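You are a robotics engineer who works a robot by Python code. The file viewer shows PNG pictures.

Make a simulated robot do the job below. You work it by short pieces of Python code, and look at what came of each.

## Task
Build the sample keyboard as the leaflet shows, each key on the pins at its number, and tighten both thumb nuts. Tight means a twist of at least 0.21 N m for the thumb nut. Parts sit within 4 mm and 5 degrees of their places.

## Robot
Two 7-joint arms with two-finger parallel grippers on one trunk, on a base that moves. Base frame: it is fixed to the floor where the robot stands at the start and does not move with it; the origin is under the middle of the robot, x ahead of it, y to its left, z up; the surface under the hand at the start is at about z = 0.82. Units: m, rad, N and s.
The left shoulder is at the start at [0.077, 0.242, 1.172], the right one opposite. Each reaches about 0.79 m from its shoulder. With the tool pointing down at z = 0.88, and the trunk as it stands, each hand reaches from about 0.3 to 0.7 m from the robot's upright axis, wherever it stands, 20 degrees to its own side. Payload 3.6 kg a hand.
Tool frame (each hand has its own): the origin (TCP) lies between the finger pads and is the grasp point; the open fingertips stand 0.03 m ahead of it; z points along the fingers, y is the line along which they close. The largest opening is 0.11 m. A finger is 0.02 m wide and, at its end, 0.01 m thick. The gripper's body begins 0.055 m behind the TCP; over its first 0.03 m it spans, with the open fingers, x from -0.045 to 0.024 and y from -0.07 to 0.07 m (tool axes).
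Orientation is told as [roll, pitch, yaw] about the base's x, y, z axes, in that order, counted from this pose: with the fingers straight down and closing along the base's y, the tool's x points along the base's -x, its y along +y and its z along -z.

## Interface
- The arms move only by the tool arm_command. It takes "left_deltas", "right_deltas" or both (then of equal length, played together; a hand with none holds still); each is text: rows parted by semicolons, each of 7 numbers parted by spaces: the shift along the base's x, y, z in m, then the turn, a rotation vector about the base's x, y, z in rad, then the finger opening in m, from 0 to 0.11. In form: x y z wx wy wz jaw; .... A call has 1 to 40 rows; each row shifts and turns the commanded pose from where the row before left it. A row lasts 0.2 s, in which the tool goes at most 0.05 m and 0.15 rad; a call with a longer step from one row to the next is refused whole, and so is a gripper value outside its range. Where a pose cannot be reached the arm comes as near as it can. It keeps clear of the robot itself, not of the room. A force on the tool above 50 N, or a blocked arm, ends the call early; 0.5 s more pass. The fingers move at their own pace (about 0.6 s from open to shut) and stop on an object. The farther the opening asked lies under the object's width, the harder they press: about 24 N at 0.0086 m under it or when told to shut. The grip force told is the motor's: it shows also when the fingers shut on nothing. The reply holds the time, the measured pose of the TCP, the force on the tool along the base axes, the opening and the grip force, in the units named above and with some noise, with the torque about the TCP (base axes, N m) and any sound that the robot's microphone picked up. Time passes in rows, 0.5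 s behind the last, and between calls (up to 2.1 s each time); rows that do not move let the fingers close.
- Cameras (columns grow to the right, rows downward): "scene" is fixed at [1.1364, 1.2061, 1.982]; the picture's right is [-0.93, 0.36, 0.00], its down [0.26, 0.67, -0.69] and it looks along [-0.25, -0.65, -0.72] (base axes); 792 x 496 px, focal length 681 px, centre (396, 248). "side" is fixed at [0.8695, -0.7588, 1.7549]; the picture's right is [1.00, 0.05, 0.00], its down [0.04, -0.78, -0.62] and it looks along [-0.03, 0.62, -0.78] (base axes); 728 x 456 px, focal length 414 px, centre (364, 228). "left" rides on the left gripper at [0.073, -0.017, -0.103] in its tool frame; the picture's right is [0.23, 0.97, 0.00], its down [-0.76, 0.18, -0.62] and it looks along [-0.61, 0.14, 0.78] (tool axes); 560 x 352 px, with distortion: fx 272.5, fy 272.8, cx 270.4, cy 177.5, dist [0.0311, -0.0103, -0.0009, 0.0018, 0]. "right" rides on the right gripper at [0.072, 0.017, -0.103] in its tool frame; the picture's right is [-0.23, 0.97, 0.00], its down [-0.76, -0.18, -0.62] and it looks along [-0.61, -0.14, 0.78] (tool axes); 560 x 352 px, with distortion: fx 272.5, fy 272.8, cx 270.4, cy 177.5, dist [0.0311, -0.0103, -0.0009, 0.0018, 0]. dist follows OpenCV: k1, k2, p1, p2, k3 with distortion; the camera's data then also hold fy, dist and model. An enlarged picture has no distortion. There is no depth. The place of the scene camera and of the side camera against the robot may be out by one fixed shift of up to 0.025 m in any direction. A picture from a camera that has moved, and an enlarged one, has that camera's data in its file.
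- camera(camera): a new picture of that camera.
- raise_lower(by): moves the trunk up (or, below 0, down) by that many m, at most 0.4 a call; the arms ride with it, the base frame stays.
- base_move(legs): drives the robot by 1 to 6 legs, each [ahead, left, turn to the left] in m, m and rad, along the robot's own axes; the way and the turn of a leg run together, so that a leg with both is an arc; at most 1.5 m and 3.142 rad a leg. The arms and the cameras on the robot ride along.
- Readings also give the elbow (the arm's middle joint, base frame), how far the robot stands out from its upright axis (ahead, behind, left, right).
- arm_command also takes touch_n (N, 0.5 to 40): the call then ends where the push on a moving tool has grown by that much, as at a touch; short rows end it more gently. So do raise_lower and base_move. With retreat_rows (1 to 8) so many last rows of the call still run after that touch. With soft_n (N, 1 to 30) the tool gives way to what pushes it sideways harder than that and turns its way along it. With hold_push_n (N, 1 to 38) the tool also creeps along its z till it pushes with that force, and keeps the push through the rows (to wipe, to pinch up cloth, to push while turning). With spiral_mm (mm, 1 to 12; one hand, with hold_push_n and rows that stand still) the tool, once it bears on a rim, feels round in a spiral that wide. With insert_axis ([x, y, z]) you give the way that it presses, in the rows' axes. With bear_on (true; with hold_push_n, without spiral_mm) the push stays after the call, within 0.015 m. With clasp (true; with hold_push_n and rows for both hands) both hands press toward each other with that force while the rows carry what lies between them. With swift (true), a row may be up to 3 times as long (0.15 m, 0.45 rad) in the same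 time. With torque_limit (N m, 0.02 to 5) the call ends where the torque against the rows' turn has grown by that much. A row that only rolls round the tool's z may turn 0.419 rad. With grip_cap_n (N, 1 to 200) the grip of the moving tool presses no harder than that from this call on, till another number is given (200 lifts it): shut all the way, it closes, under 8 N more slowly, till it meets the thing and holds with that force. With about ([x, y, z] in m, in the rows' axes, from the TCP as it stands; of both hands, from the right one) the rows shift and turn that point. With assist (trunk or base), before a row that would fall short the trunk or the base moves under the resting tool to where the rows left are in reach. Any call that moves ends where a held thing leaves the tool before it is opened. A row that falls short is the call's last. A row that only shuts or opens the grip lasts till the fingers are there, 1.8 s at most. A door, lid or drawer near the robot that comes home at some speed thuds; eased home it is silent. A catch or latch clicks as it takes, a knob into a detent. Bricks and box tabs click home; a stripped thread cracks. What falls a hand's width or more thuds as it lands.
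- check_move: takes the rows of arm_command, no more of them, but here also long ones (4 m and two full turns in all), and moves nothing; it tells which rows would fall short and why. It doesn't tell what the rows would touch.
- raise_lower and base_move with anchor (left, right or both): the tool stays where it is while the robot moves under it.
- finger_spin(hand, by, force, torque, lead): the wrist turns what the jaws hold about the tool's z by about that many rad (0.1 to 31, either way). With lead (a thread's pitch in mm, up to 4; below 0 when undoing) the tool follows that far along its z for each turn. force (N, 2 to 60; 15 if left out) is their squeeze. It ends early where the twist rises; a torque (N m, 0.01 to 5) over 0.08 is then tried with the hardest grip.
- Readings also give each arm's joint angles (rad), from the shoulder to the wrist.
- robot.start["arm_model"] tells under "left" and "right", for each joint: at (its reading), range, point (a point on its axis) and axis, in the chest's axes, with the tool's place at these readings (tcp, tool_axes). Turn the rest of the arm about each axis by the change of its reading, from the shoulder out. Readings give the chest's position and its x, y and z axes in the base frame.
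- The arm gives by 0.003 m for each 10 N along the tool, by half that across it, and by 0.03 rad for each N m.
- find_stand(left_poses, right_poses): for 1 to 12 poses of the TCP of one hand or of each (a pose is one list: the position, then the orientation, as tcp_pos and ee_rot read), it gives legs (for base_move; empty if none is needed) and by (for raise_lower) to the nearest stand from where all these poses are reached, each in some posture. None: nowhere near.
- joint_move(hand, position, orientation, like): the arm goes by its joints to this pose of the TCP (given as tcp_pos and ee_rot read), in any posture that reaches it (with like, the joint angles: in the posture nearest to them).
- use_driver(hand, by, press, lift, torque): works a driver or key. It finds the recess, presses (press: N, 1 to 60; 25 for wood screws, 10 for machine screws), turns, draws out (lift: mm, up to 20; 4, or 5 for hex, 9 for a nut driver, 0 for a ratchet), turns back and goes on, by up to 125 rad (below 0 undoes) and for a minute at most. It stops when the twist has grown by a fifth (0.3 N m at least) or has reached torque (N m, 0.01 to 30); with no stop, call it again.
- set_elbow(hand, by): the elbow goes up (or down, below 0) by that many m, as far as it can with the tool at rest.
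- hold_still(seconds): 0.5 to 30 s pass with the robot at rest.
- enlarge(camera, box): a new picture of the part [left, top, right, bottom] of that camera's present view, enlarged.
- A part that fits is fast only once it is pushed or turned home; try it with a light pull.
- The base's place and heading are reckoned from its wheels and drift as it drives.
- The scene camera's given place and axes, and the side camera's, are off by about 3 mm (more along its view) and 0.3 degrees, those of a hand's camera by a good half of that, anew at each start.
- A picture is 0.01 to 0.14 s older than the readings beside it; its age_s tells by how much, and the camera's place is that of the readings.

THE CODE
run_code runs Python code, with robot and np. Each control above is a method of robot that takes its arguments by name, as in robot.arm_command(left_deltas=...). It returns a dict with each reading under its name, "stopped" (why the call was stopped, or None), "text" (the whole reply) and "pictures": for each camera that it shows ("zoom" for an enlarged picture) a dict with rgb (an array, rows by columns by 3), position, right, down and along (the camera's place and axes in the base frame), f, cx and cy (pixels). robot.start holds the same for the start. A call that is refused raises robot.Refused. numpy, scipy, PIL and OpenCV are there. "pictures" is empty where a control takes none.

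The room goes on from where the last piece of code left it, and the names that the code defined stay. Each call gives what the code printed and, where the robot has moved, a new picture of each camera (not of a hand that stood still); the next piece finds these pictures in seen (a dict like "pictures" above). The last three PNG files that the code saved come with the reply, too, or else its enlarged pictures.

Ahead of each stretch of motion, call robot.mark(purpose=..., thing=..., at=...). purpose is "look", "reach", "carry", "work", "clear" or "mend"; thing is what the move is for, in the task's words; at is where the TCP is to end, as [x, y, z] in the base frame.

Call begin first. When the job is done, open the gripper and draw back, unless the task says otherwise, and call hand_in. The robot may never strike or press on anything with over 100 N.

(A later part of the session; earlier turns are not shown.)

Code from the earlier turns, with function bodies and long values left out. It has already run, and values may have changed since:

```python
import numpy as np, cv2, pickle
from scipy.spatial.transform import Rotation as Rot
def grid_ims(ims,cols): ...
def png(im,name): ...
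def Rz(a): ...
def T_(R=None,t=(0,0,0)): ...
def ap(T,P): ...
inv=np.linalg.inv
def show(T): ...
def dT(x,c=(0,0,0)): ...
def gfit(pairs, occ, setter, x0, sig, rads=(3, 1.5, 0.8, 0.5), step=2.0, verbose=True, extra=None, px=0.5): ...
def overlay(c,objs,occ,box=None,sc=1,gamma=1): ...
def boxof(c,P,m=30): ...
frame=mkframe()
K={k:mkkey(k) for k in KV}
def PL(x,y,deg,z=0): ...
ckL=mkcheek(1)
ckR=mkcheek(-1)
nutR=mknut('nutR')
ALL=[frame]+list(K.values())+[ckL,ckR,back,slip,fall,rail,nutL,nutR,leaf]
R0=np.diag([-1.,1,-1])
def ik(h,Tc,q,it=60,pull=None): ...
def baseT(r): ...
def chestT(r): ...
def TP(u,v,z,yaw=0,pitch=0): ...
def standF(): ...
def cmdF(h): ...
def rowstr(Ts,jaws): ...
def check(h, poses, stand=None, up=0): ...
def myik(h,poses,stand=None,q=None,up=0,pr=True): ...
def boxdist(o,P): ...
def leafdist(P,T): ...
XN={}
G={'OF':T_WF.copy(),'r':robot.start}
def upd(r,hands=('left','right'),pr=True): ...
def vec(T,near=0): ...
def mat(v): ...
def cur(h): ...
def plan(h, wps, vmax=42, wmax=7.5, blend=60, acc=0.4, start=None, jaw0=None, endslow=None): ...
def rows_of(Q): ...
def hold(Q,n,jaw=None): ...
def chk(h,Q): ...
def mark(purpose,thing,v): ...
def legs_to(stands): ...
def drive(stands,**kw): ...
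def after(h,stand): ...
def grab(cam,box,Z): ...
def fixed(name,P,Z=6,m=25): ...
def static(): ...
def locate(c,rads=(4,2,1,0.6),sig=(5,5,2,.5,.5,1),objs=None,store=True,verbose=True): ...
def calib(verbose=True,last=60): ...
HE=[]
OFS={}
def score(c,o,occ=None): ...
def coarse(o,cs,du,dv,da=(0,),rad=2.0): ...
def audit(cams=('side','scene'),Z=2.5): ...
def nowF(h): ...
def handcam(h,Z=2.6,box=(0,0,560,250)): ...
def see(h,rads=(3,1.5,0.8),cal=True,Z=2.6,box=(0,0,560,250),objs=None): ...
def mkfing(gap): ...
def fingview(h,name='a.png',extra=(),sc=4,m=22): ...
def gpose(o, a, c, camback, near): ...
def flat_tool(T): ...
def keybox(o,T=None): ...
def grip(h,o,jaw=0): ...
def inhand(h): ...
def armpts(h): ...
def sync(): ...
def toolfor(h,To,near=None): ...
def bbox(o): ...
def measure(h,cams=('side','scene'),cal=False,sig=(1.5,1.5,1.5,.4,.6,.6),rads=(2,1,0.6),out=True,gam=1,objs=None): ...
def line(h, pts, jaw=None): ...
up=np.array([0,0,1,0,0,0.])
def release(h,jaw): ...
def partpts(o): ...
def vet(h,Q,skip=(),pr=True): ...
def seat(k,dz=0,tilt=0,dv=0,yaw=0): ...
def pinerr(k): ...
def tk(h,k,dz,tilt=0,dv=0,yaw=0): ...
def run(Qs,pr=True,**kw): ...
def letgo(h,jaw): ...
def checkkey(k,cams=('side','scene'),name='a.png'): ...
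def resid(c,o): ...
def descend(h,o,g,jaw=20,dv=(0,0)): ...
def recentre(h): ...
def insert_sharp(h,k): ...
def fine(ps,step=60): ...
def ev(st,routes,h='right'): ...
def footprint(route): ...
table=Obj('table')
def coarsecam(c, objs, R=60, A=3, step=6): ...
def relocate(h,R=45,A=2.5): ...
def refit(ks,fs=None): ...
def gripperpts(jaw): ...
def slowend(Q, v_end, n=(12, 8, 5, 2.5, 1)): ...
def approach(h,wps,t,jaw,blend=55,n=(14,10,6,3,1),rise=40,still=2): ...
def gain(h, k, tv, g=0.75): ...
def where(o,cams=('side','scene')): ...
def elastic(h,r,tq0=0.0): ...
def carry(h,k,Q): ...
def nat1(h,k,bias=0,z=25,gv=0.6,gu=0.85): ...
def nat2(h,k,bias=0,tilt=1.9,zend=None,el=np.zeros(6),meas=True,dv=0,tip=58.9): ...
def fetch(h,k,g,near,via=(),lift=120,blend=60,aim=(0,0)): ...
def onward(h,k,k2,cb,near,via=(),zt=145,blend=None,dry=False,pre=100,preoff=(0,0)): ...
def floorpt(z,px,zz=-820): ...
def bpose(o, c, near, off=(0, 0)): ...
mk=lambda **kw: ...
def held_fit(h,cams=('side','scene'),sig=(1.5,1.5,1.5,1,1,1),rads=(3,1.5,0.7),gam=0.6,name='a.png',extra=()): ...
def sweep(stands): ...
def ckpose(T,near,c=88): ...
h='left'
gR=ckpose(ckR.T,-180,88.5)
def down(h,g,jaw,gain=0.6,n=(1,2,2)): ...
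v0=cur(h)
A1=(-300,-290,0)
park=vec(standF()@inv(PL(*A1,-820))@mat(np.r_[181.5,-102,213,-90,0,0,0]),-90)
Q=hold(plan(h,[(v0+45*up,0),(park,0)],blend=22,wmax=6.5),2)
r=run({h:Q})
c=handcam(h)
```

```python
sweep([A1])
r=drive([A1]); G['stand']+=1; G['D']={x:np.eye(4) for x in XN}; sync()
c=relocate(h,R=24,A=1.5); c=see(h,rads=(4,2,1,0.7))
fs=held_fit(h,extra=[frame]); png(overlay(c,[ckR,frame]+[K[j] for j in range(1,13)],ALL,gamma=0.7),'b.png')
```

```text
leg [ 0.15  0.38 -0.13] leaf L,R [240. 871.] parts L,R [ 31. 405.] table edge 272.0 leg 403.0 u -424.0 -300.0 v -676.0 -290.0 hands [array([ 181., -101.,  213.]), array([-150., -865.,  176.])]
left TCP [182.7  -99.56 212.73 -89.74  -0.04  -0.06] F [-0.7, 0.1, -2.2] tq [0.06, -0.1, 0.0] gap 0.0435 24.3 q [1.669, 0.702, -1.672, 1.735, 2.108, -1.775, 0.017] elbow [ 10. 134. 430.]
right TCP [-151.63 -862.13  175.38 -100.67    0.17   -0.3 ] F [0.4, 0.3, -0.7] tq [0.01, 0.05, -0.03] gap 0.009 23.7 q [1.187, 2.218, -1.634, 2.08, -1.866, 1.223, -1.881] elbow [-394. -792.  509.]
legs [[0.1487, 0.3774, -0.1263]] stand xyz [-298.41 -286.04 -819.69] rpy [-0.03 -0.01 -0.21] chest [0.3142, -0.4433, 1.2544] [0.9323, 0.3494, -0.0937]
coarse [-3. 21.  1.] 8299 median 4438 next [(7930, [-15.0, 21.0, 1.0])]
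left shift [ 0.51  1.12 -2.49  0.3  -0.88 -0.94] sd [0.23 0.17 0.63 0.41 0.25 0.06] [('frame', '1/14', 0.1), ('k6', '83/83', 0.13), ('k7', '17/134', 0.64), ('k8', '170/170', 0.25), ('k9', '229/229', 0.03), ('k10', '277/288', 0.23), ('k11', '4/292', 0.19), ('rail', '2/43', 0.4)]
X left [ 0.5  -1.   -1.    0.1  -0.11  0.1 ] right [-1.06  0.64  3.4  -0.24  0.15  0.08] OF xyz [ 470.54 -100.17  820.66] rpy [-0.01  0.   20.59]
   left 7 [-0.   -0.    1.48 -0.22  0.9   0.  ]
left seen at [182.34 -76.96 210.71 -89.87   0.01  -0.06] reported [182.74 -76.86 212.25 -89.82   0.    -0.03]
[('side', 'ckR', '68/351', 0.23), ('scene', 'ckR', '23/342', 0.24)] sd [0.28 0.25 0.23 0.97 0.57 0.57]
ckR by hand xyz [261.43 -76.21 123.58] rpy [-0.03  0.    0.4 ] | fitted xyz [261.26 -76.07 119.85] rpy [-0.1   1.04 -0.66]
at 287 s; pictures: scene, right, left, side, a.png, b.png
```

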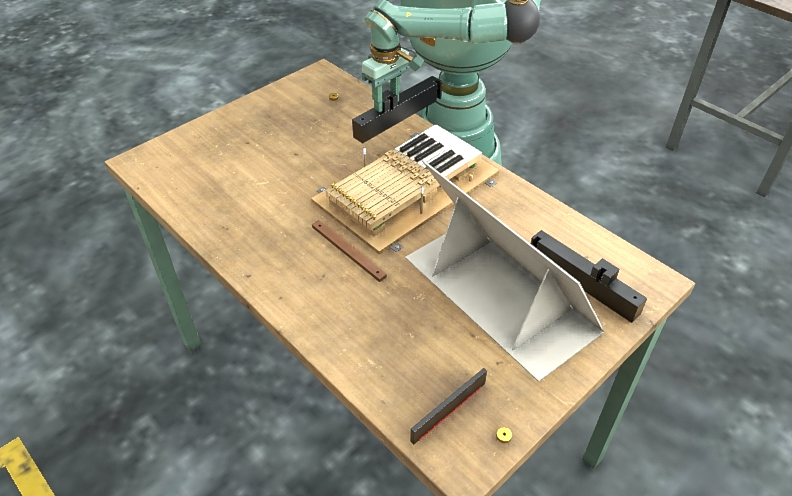

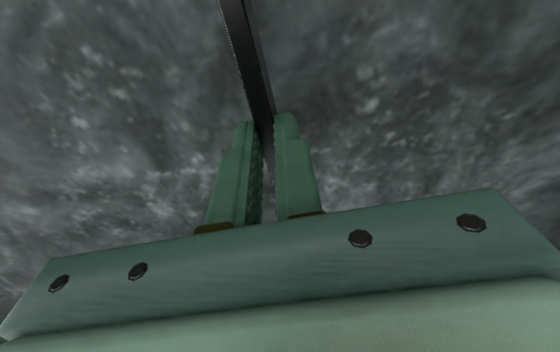

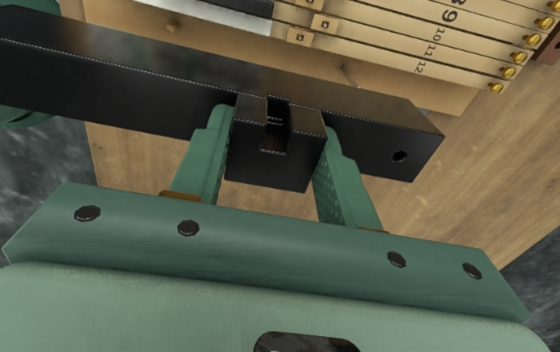

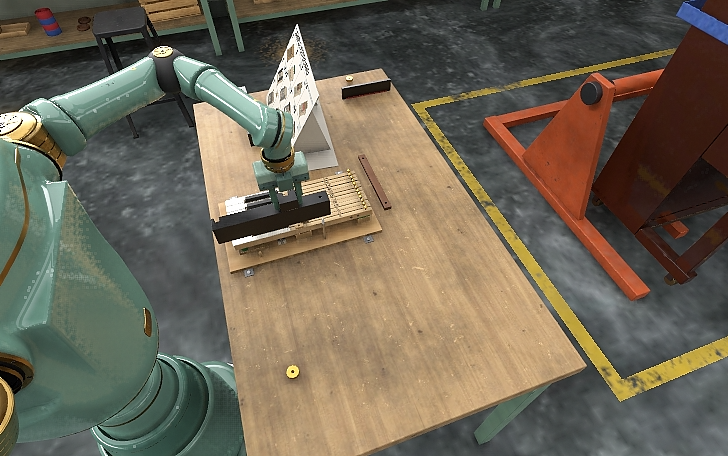

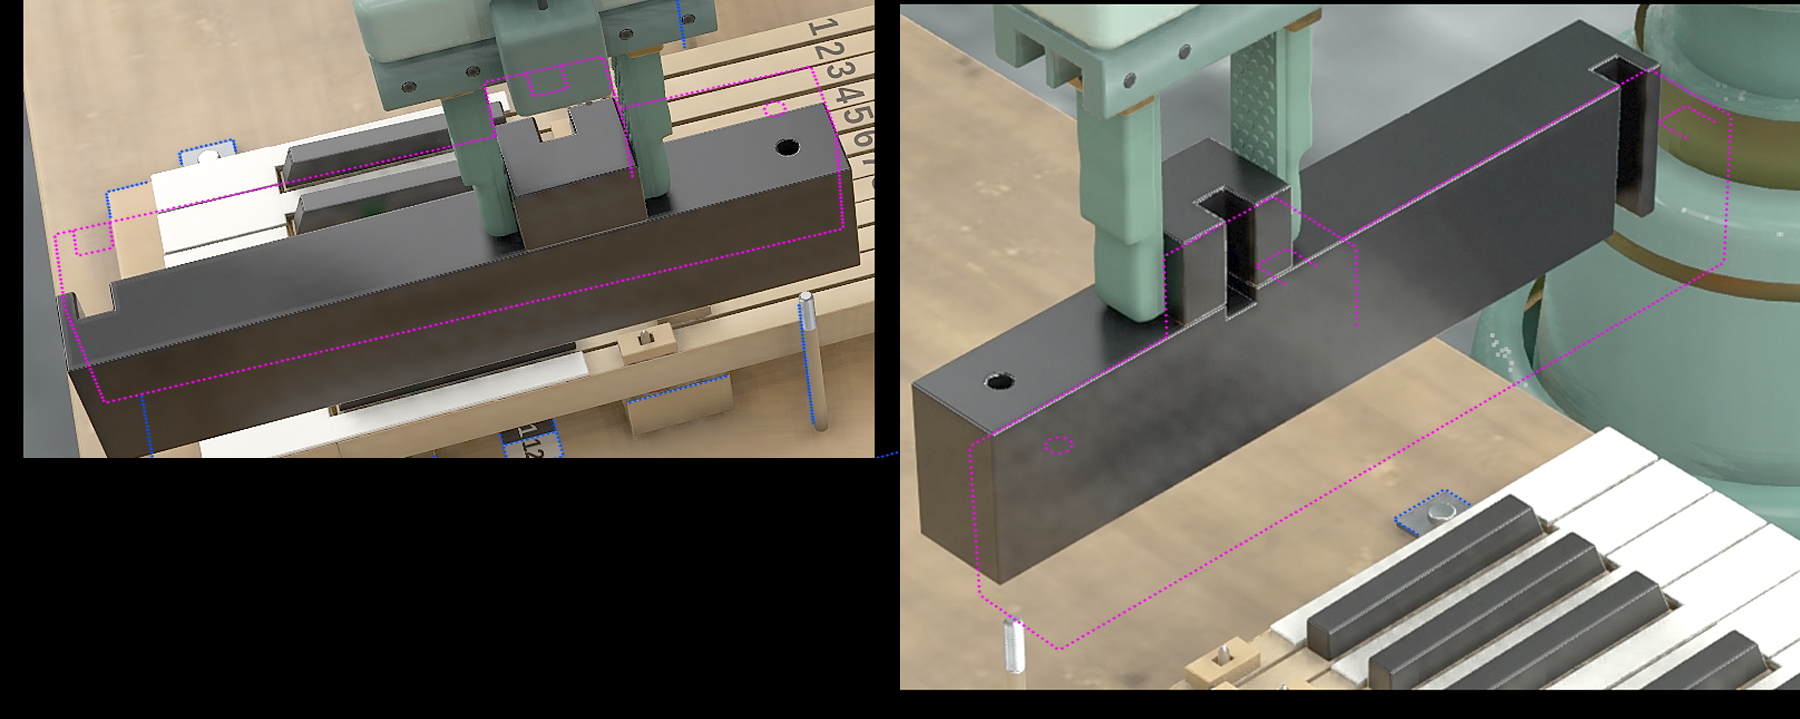

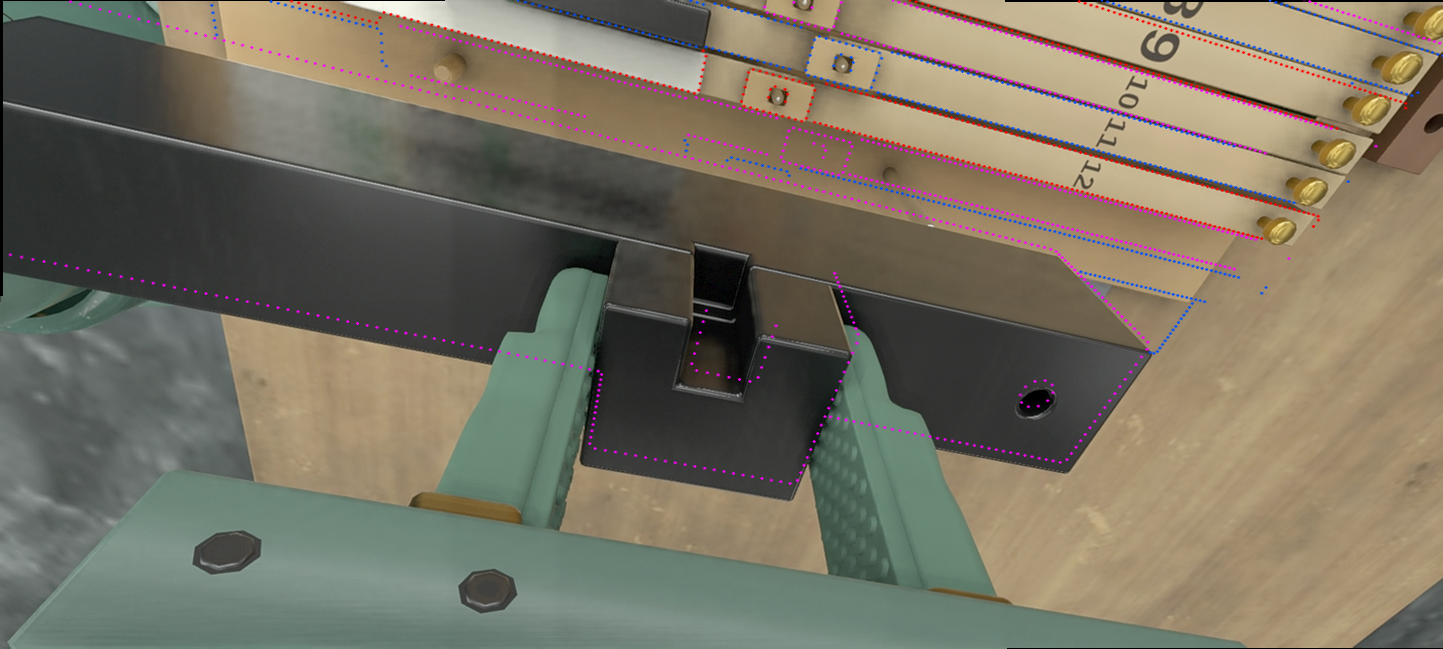

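```python
HE.pop(); OFS.pop(G['stand'],None)
G['OF']=G['OF']@inv(T_(None,[0,-26.9,0.7])); G['D'][h]=np.eye(4)
def setgrasp(h,o,p,near):
    cands=[inv(T_(Rz(a)@R0,p)) for a in (np.pi/2,-np.pi/2)]
    G['inhand'][h]=min(cands,key=lambda I: abs(np.degrees(np.arctan2((nowF(h)@I)[1,0],(nowF(h)@I)[0,0]))-near)); sync()
setgrasp(h,ckR,[-79,0,87.1],0)
c=see(h,rads=(4,2,1,0.7))
def measure2(h,cams=('side','scene'),sig=(1.5,1.5,1.5,1,1,1),rads=(2.5,1.2,0.6),gam=0.6,cal=False,hand=True,do_see=True):
    sync(); o=G['held'][h]; c=see(h,cal=cal) if do_see else handcam(h); sync(); T0=o.T.copy(); fs=[fixed(n,bbox(o)) for n in cams]; piv=ap(inv(o.T),ap(nowF(h),[0,0,25]))
    def st(x): o.T=T0@dT(x,piv)
    gfit([(q,o) for q in fs+([c] if hand else [])],ALL,st,np.zeros(6),sig,rads=rads)
    print(o.name,'by hand',show(T0),'| fitted',show(o.T)); G['inhand'][h]=inv(nowF(h))@o.T
    png(overlay(c,[o]+static(),ALL,gamma=0.7),'b.png')
    png(grid_ims([overlay(q,[o],ALL,boxof(q,bbox(o),50),min(2.2,900/np.ptp(boxof(q,bbox(o),50)[[0,2]])),gam) for q in fs],2),'a.png'); return c,fs
def ckerr(o,s):
    a=ap(o.T,[0,0,0]); b=ap(o.T,[-176.2,0,0]); t=ap(o.T,[0,0,53.6])
    print('stud du %.2f dv %.2f z %.1f (top du %.2f dv %.2f) | dowel du %.2f dv %.2f z %.1f'%(a[0]-260.5,a[1]-102*s,a[2],t[0]-260.5,t[1]-102*s,b[0]-84.3,b[1]-102*s,b[2]))
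c,fs=measure2(h); ckerr(ckR,-1); print(show(standF()))
```

```text
left shift [-0.72  0.29  1.14 -0.15  0.12 -0.04] sd [0.11 0.08 0.28 0.2  0.1  0.03] [('frame', '58/58', 0.17), ('k7', '17/17', 0.04), ('k8', '59/59', 0.03), ('k9', '122/122', 0.06), ('k10', '196/196', 0.09), ('k11', '250/250', 0.06), ('k12', '297/297', 0.12), ('rail', '22/22', 0.2)]
X left [ 0.5  -1.   -1.02  0.1  -0.11  0.1 ] right [-1.06  0.64  3.42 -0.24  0.15  0.08] OF xyz [461.81 -75.1  819.22] rpy [ 0.01 -0.   20.61]
   left 7 [ 0.   -0.   -0.32  0.11 -0.11  0.  ]
left seen at [ 182.19 -103.32  213.86  -89.85   -0.04    0.01] reported [ 182.07 -103.39  213.72  -89.85   -0.02   -0.03]
left shift [-0.01  0.    0.09 -0.03  0.03 -0.01] sd [0.1  0.05 0.22 0.1  0.07 0.03] [('frame', '58/58', 0.14), ('k7', '17/17', 0.04), ('k8', '59/59', 0.03), ('k9', '122/122', 0.06), ('k10', '196/196', 0.09), ('k11', '251/251', 0.06), ('k12', '298/298', 0.12), ('rail', '22/22', 0.21)]
left seen at [ 182.24 -103.27  213.94  -89.85   -0.06    0.02] reported [ 182.07 -103.39  213.72  -89.85   -0.02   -0.03]
[('side', 'ckR', '321/389', 0.17), ('scene', 'ckR', '305/321', 0.2), ('left', 'ckR', '271/292', 0.04)] sd [0.07 0.09 0.06 0.2  0.06 0.05]
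ckR by hand xyz [ 261.2  -103.14  126.8 ] rpy [-0.05  0.02  0.15] | fitted xyz [ 260.56 -102.95  127.34] rpy [-0.23  0.03  0.4 ]
stud du 0.06 dv -0.95 z 127.3 (top du 0.08 dv -0.74) | dowel du 0.06 dv -2.17 z 127.4
xyz [-301.39 -290.69 -819.14] rpy [-0.01  0.   -0.22]
at 287 s; pictures: b.png, a.png
```

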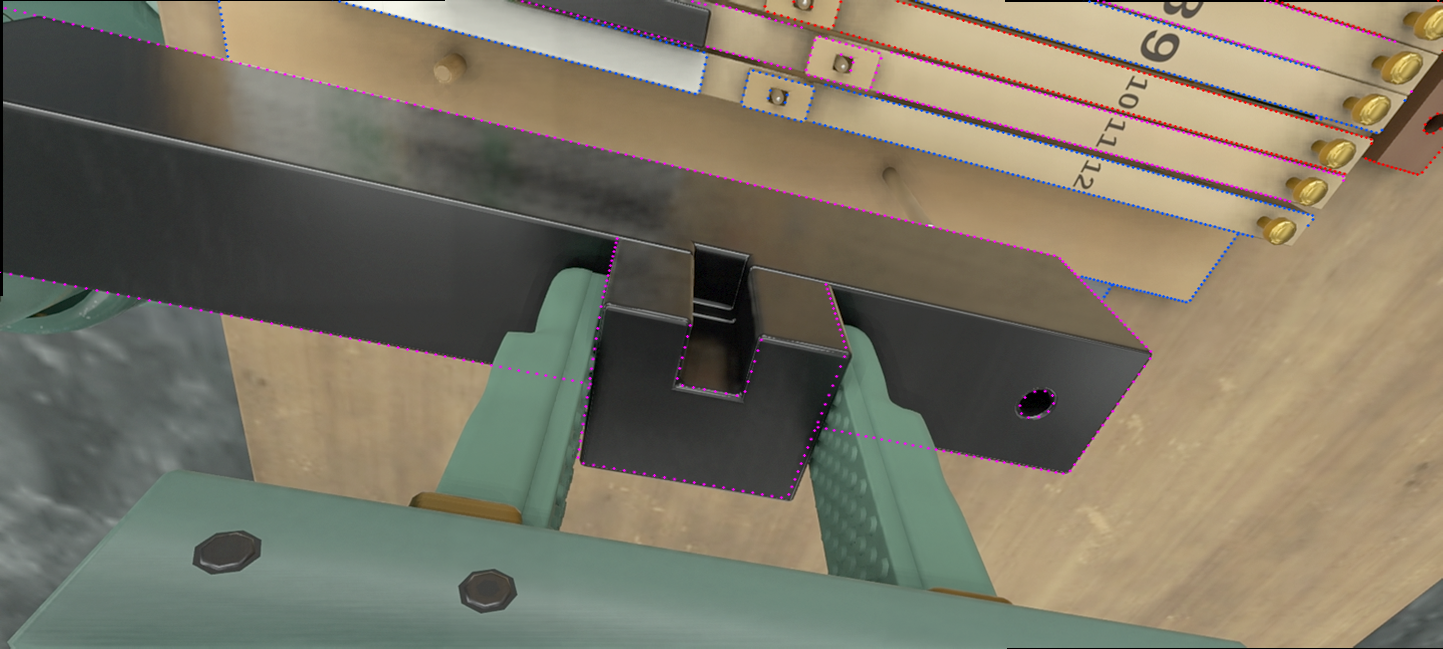

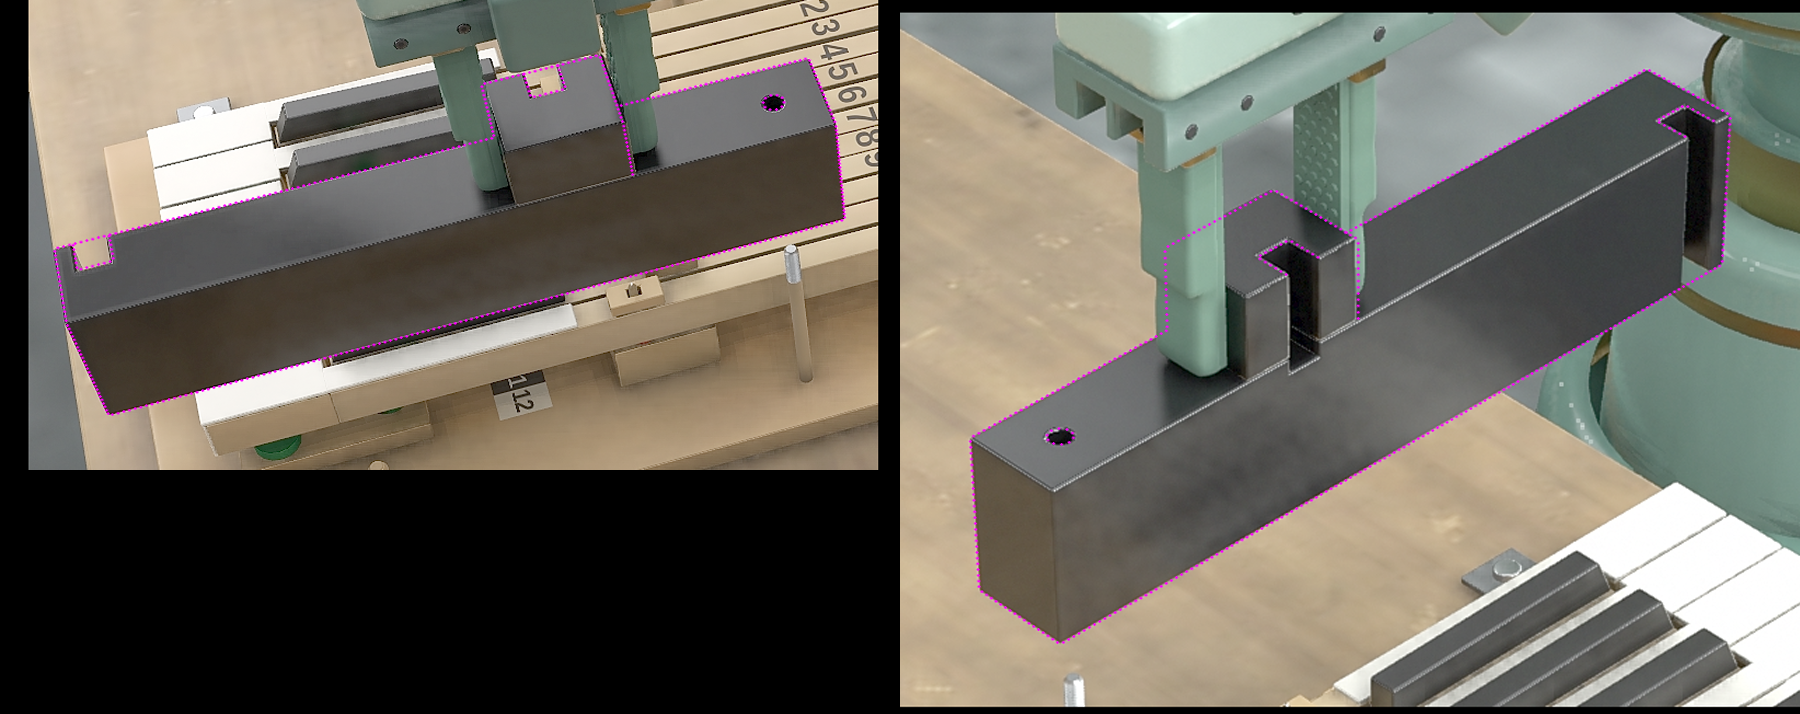

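```python
def ckseat(s,z,du=0,dv=0,yaw=0): return PL(260.5+du,102*s+dv,yaw,z)
def ckmove(h,s,zs,gain=0.85,touch=None,dv=0,purpose='carry',name='right cheek',el=np.zeros(6)):
    o=G['held'][h]; e=toolfor(h,ckseat(s,o.T[2,3],0,dv))-cur(h); e[2]=0
    Q=hold(line(h,[(toolfor(h,ckseat(s,z,0,dv))-(1-gain)*e+el,n) for z,n in zs]),2)
    mark(purpose,name,toolfor(h,ckseat(s,12))); r=run({h:Q},**({'touch_n':touch} if touch else {})); return r
r=ckmove(h,-1,[(112,2),(103,2),(100,2)])
c,fs=measure2(h); ckerr(ckR,-1)
```

```text
TEXT: ["left joints allow a turn about the tool's z of: [3.142, -3.316]"]
left rows 8 read-cmd [-0.86  0.31  0.43 -0.25 -0.12 -0.13] F [-0.12, 0.48, -3.17] tq [0.04, -0.09, 0.02] gap 0.0435 q [1.607, 0.698, -1.674, 1.723, 2.032, -1.73, -0.014] elbow [ 10. 130. 417.]
left shift [ 0.3   0.15 -0.21  0.    0.04  0.17] sd [0.1  0.06 0.21 0.11 0.08 0.03] [('frame', '54/54', 0.14), ('k7', '20/20', 0.06), ('k8', '66/66', 0.05), ('k9', '133/133', 0.06), ('k10', '217/217', 0.11), ('k11', '265/266', 0.07), ('k12', '289/289', 0.1), ('rail', '2/2', 0.37)]
left seen at [ 182.45 -102.17  186.35  -90.34    0.02   -0.11] reported [ 181.15 -102.09  186.78  -90.44    0.05   -0.19]
[('side', 'ckR', '344/377', 0.18), ('scene', 'ckR', '296/315', 0.16), ('left', 'ckR', '267/296', 0.06)] sd [0.08 0.09 0.06 0.21 0.07 0.05]
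ckR by hand xyz [ 260.97 -102.41   99.93] rpy [-0.16 -0.1  -0.09] | fitted xyz [ 260.69 -102.36  100.03] rpy [-0.23 -0.11 -0.07]
stud du 0.19 dv -0.36 z 100.0 (top du 0.09 dv -0.15) | dowel du 0.19 dv -0.14 z 99.7
at 289 s; pictures: scene, left, side, b.png, a.png
```

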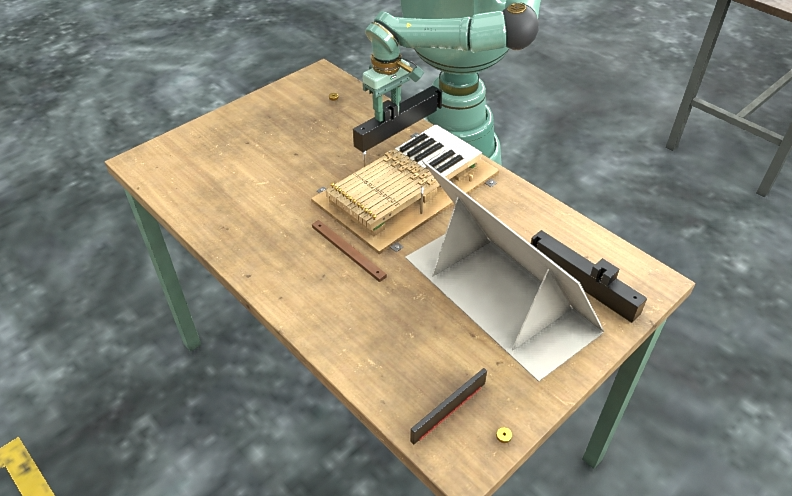

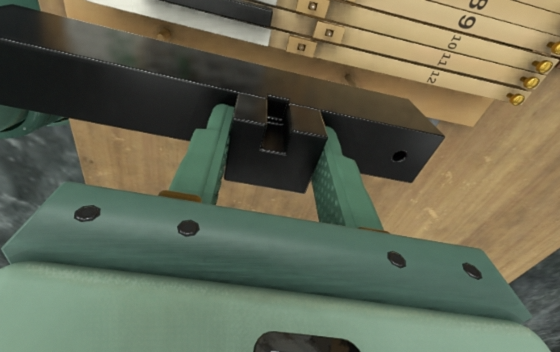

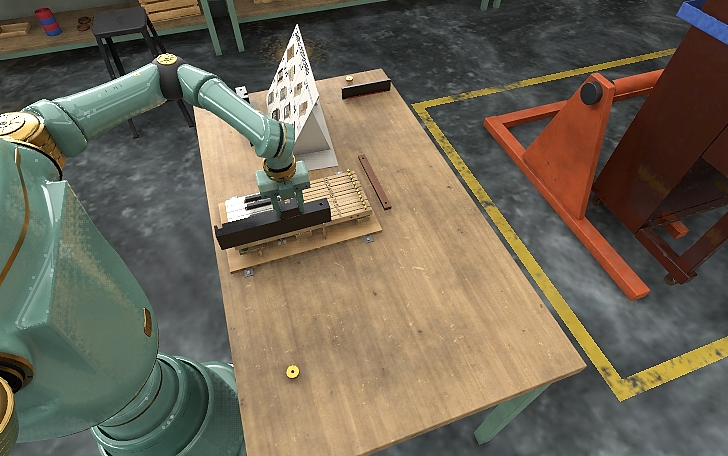

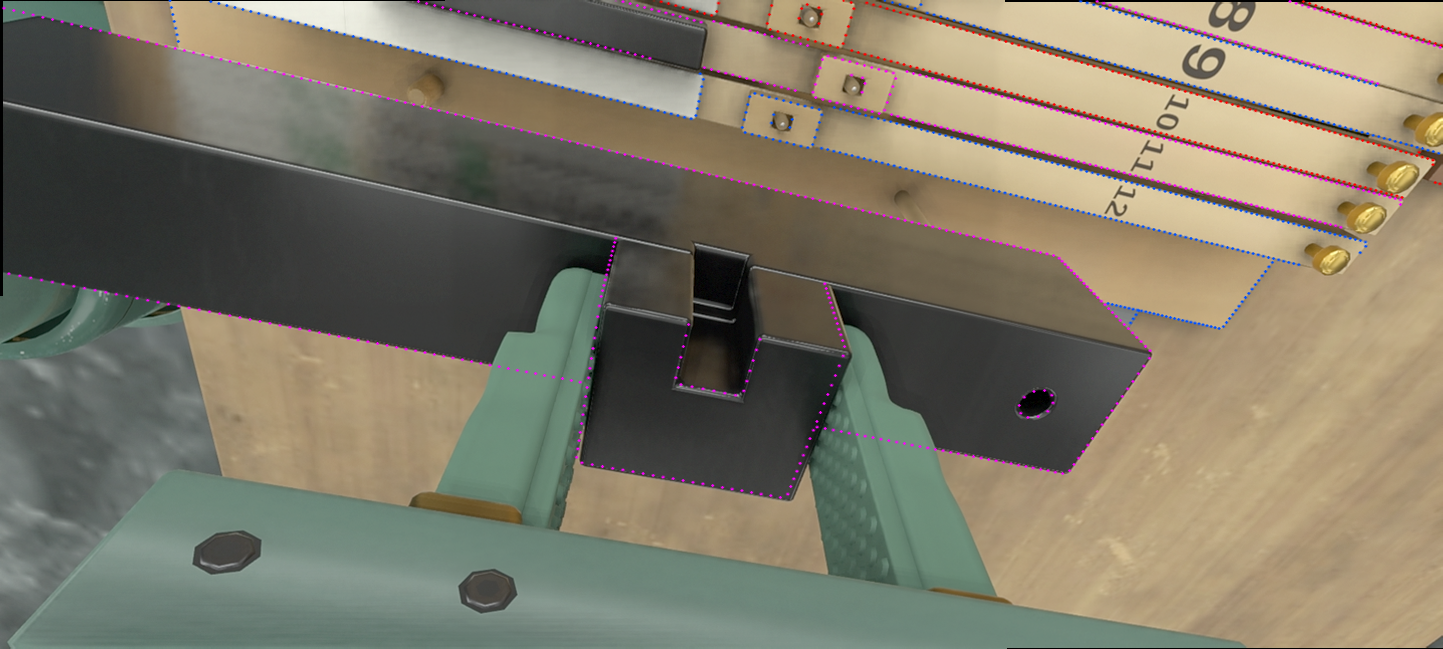

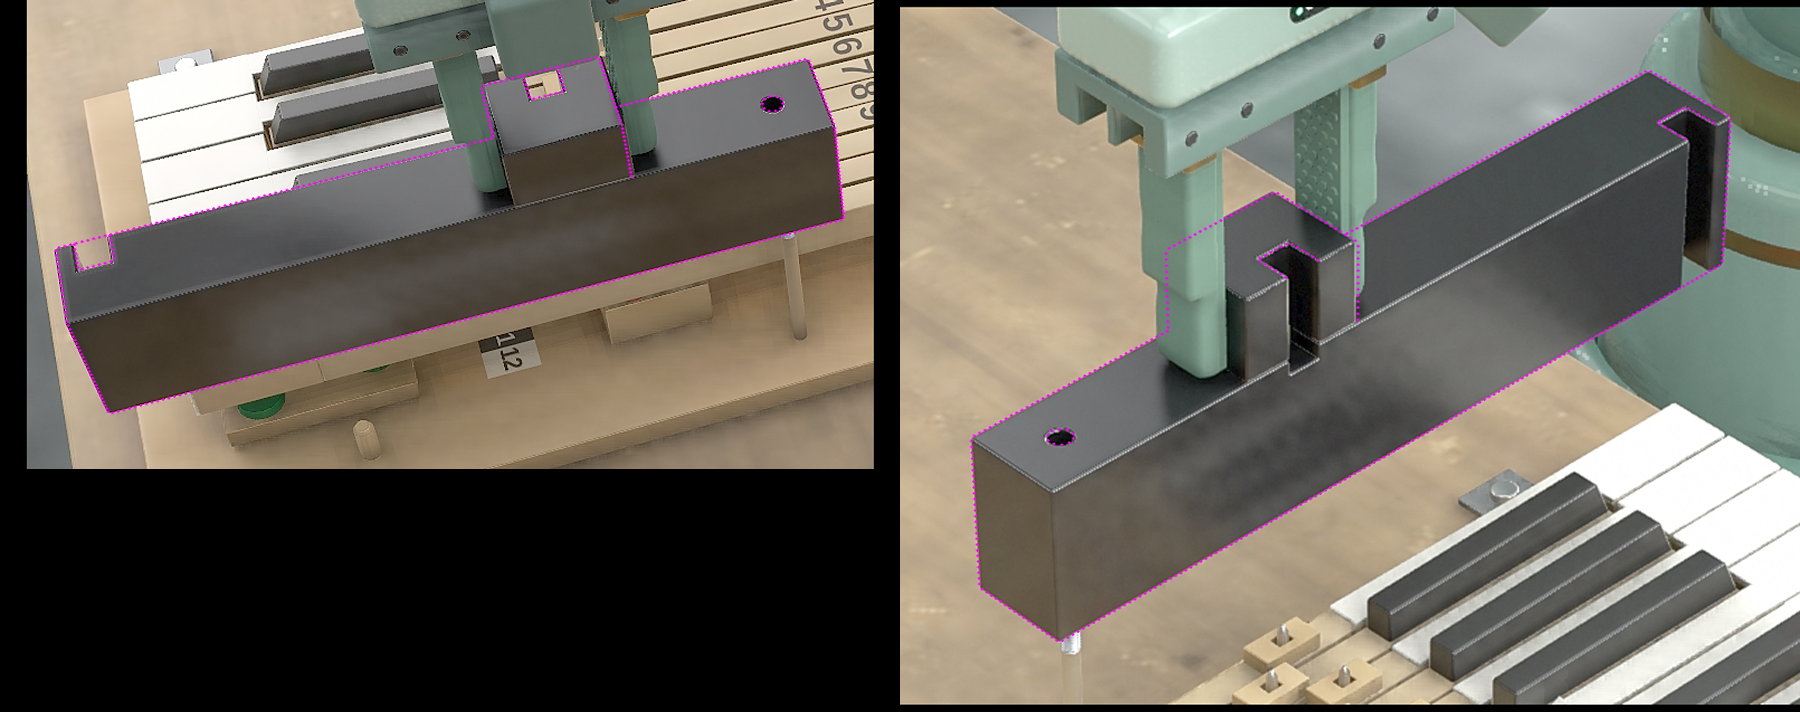

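```python
r=ckmove(h,-1,[(92,3),(33,12)],gain=0.6,touch=5,purpose='work')
c,fs=measure2(h); ckerr(ckR,-1)
```

```text
TEXT: ["left joints allow a turn about the tool's z of: [2.967, -3.142]"]
left rows 17 read-cmd [-0.27  0.03  1.88 -0.    0.3   0.09] F [0.13, 0.12, -2.99] tq [0.04, -0.1, 0.02] gap 0.0435 q [1.464, 0.667, -1.684, 1.653, 1.871, -1.618, -0.077] elbow [ 10. 121. 375.]
left shift [-0.2   0.23  0.51  0.02  0.07 -0.04] sd [0.1  0.06 0.2  0.1  0.09 0.03] [('frame', '81/82', 0.14), ('k7', '6/6', 0.15), ('k8', '48/48', 0.09), ('k9', '120/120', 0.16), ('k10', '194/194', 0.09), ('k11', '242/245', 0.09), ('k12', '269/269', 0.08)]
left seen at [ 182.31 -102.    119.99  -90.32    0.46    0.09] reported [ 180.95 -102.08  121.79  -90.39    0.48   -0.03]
[('side', 'ckR', '323/361', 0.07), ('scene', 'ckR', '140/160', 0.25), ('left', 'ckR', '135/174', 0.06)] sd [0.09 0.12 0.09 0.39 0.08 0.06]
ckR by hand xyz [ 260.25 -101.5    33.4 ] rpy [ 0.22  0.08 -0.05] | fitted xyz [ 260.3  -100.98   33.21] rpy [ 1.13  0.05 -0.06]
stud du -0.20 dv 1.02 z 33.2 (top du -0.15 dv -0.04) | dowel du -0.20 dv 1.21 z 33.4
at 293 s; pictures: scene, left, side, b.png, a.png
```

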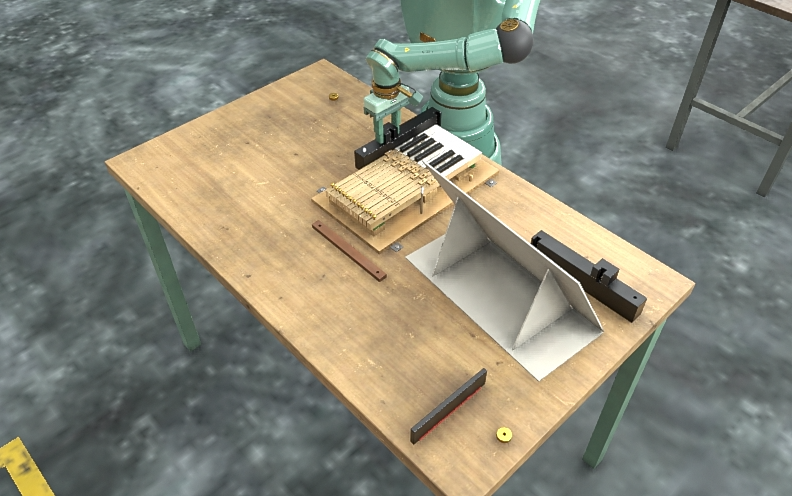

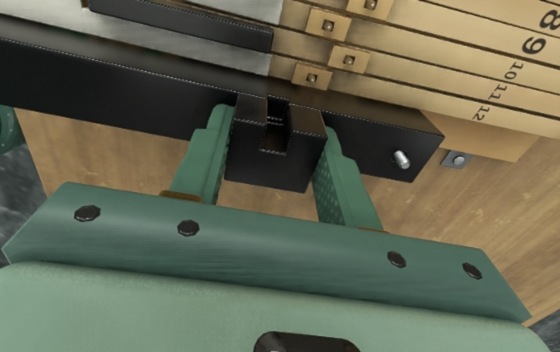

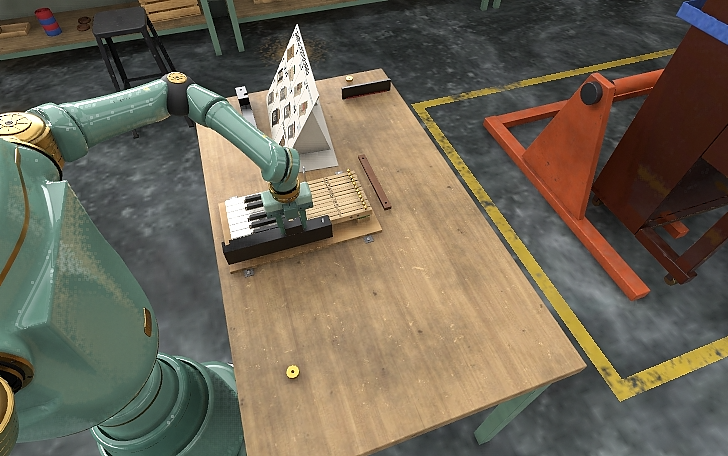

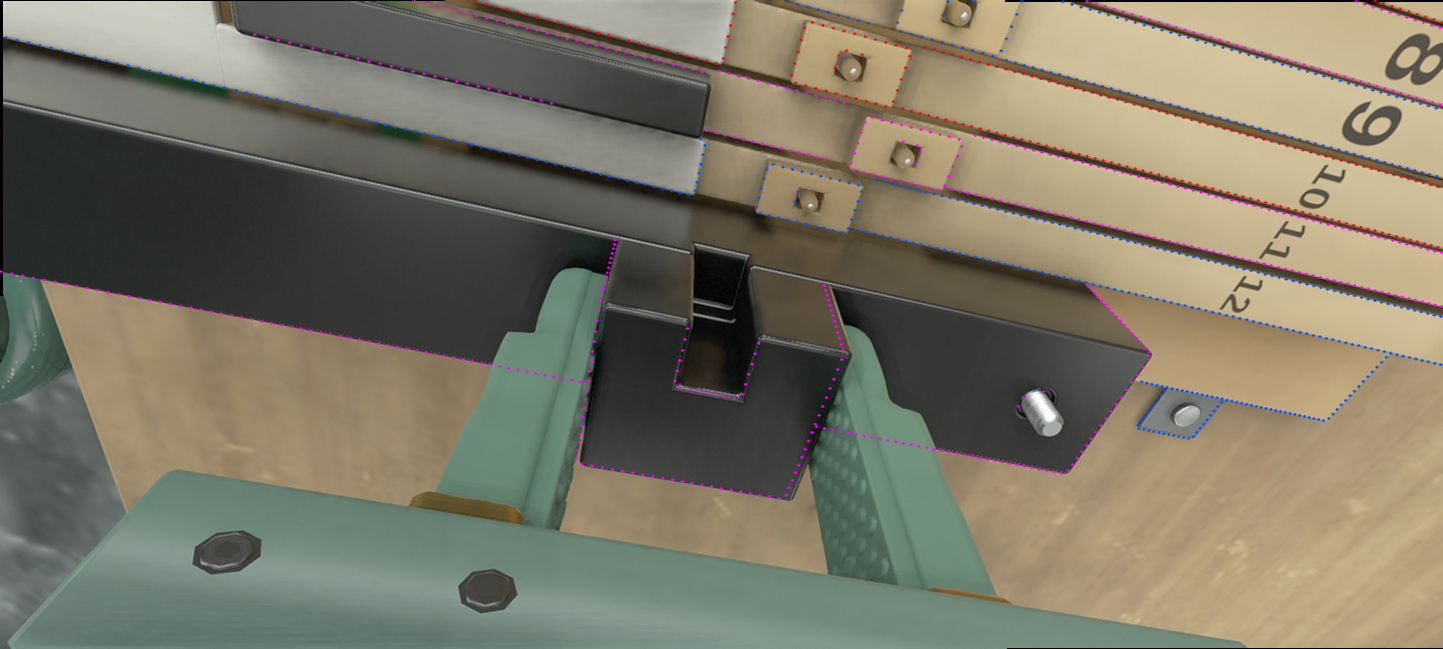

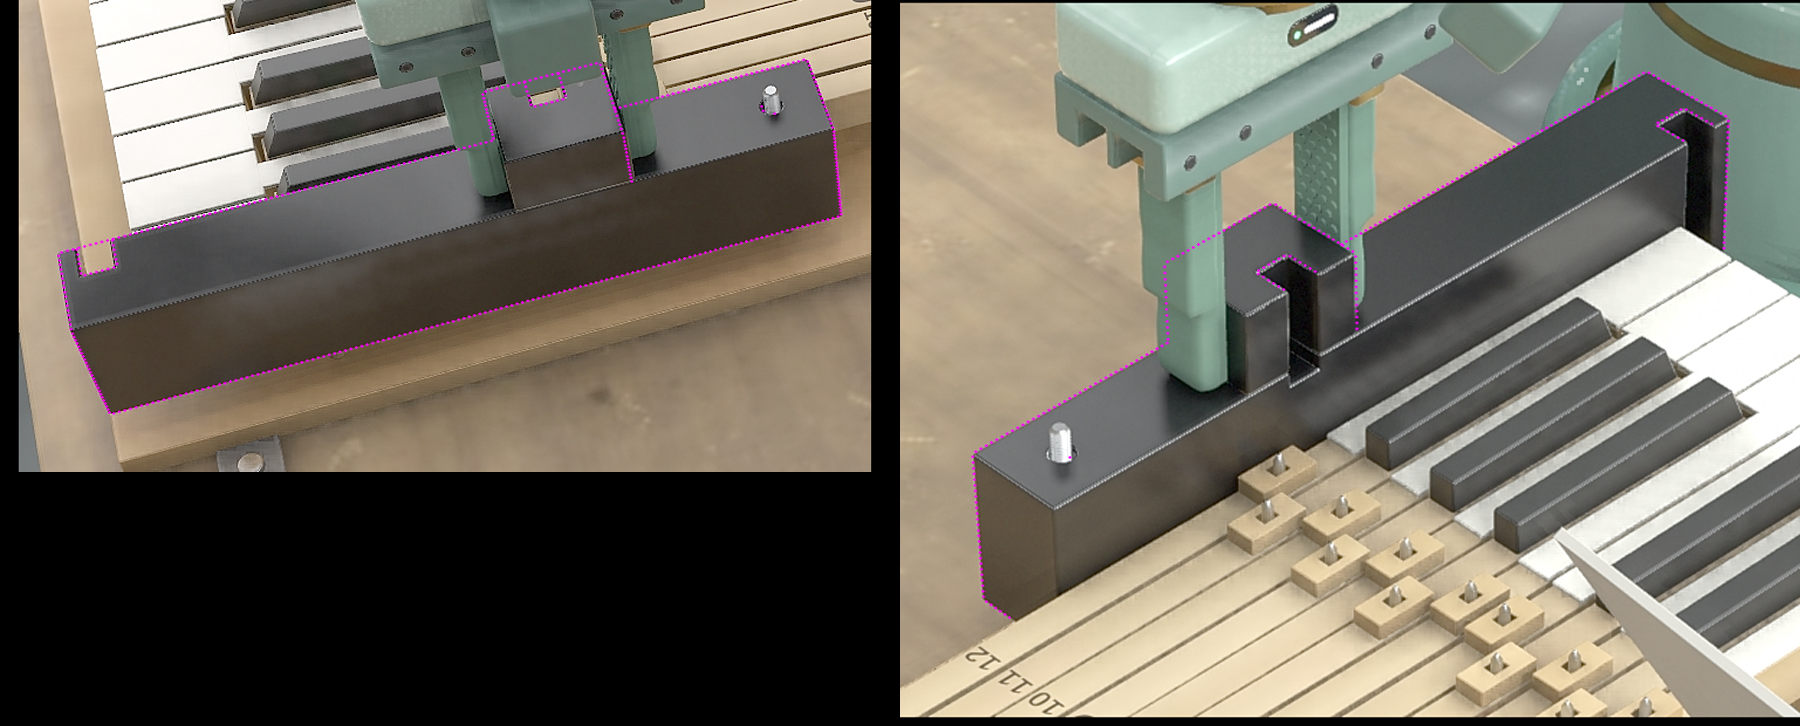

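```python
ckR.T=T_(Rot.from_euler('xyz',[0.3,0.08,-0.05],degrees=True).as_matrix(),[260.25,-101.45,33.4]); G['inhand'][h]=inv(nowF(h))@ckR.T
r=ckmove(h,-1,[(27,2),(15,3),(12,2),(10.5,2)],gain=0.7,touch=6,purpose='work')
c,fs=measure2(h,sig=(1,1,1.5,.3,.5,.5)); ckerr(ckR,-1)
```

```text
STOPPED: stopped in row 10 (left hand): the force on the tool changed by as much as was asked; the commanded pose now lies on the row's line, as far along as the tool got
TEXT: ["left joints allow a turn about the tool's z of: [2.967, -3.142]", "stopped in row 10 (left hand): the force on the tool changed by as much as was asked; the commanded pose now lies on the row's line, as far along as the tool got"]
left rows 11 read-cmd [ 0.3  -0.06 -0.13  0.1   0.09  0.03] F [0.4, 0.9, -2.7] tq [0.04, -0.1, 0.02] gap 0.0435 q [1.421, 0.651, -1.686, 1.618, 1.822, -1.58, -0.101] elbow [ 12. 115. 367.]
left shift [ 0.28 -0.58  2.31  0.04  0.04 -0.1 ] sd [0.1  0.06 0.19 0.1  0.08 0.04] [('frame', '88/90', 0.11), ('k8', '33/33', 0.1), ('k9', '107/107', 0.16), ('k10', '177/177', 0.07), ('k11', '222/225', 0.09), ('k12', '241/241', 0.1)]
left seen at [ 183.   -102.77   99.16  -90.24    0.36    0.08] reported [ 181.4  -102.24   98.65  -90.26    0.36   -0.06]
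[('side', 'ckR', '257/289', 0.08), ('scene', 'ckR', '134/147', 0.34), ('left', 'ckR', '126/157', 0.03)] sd [0.1  0.09 0.09 0.26 0.09 0.07]
ckR by hand xyz [ 260.96 -102.27   12.58] rpy [0.2  0.07 0.03] | fitted xyz [ 261.06 -102.23   12.54] rpy [ 0.36  0.05 -0.01]
stud du 0.56 dv -0.23 z 12.5 (top du 0.60 dv -0.56) | dowel du 0.56 dv -0.21 z 12.7
at 295 s; pictures: scene, left, side, b.png, a.png
```

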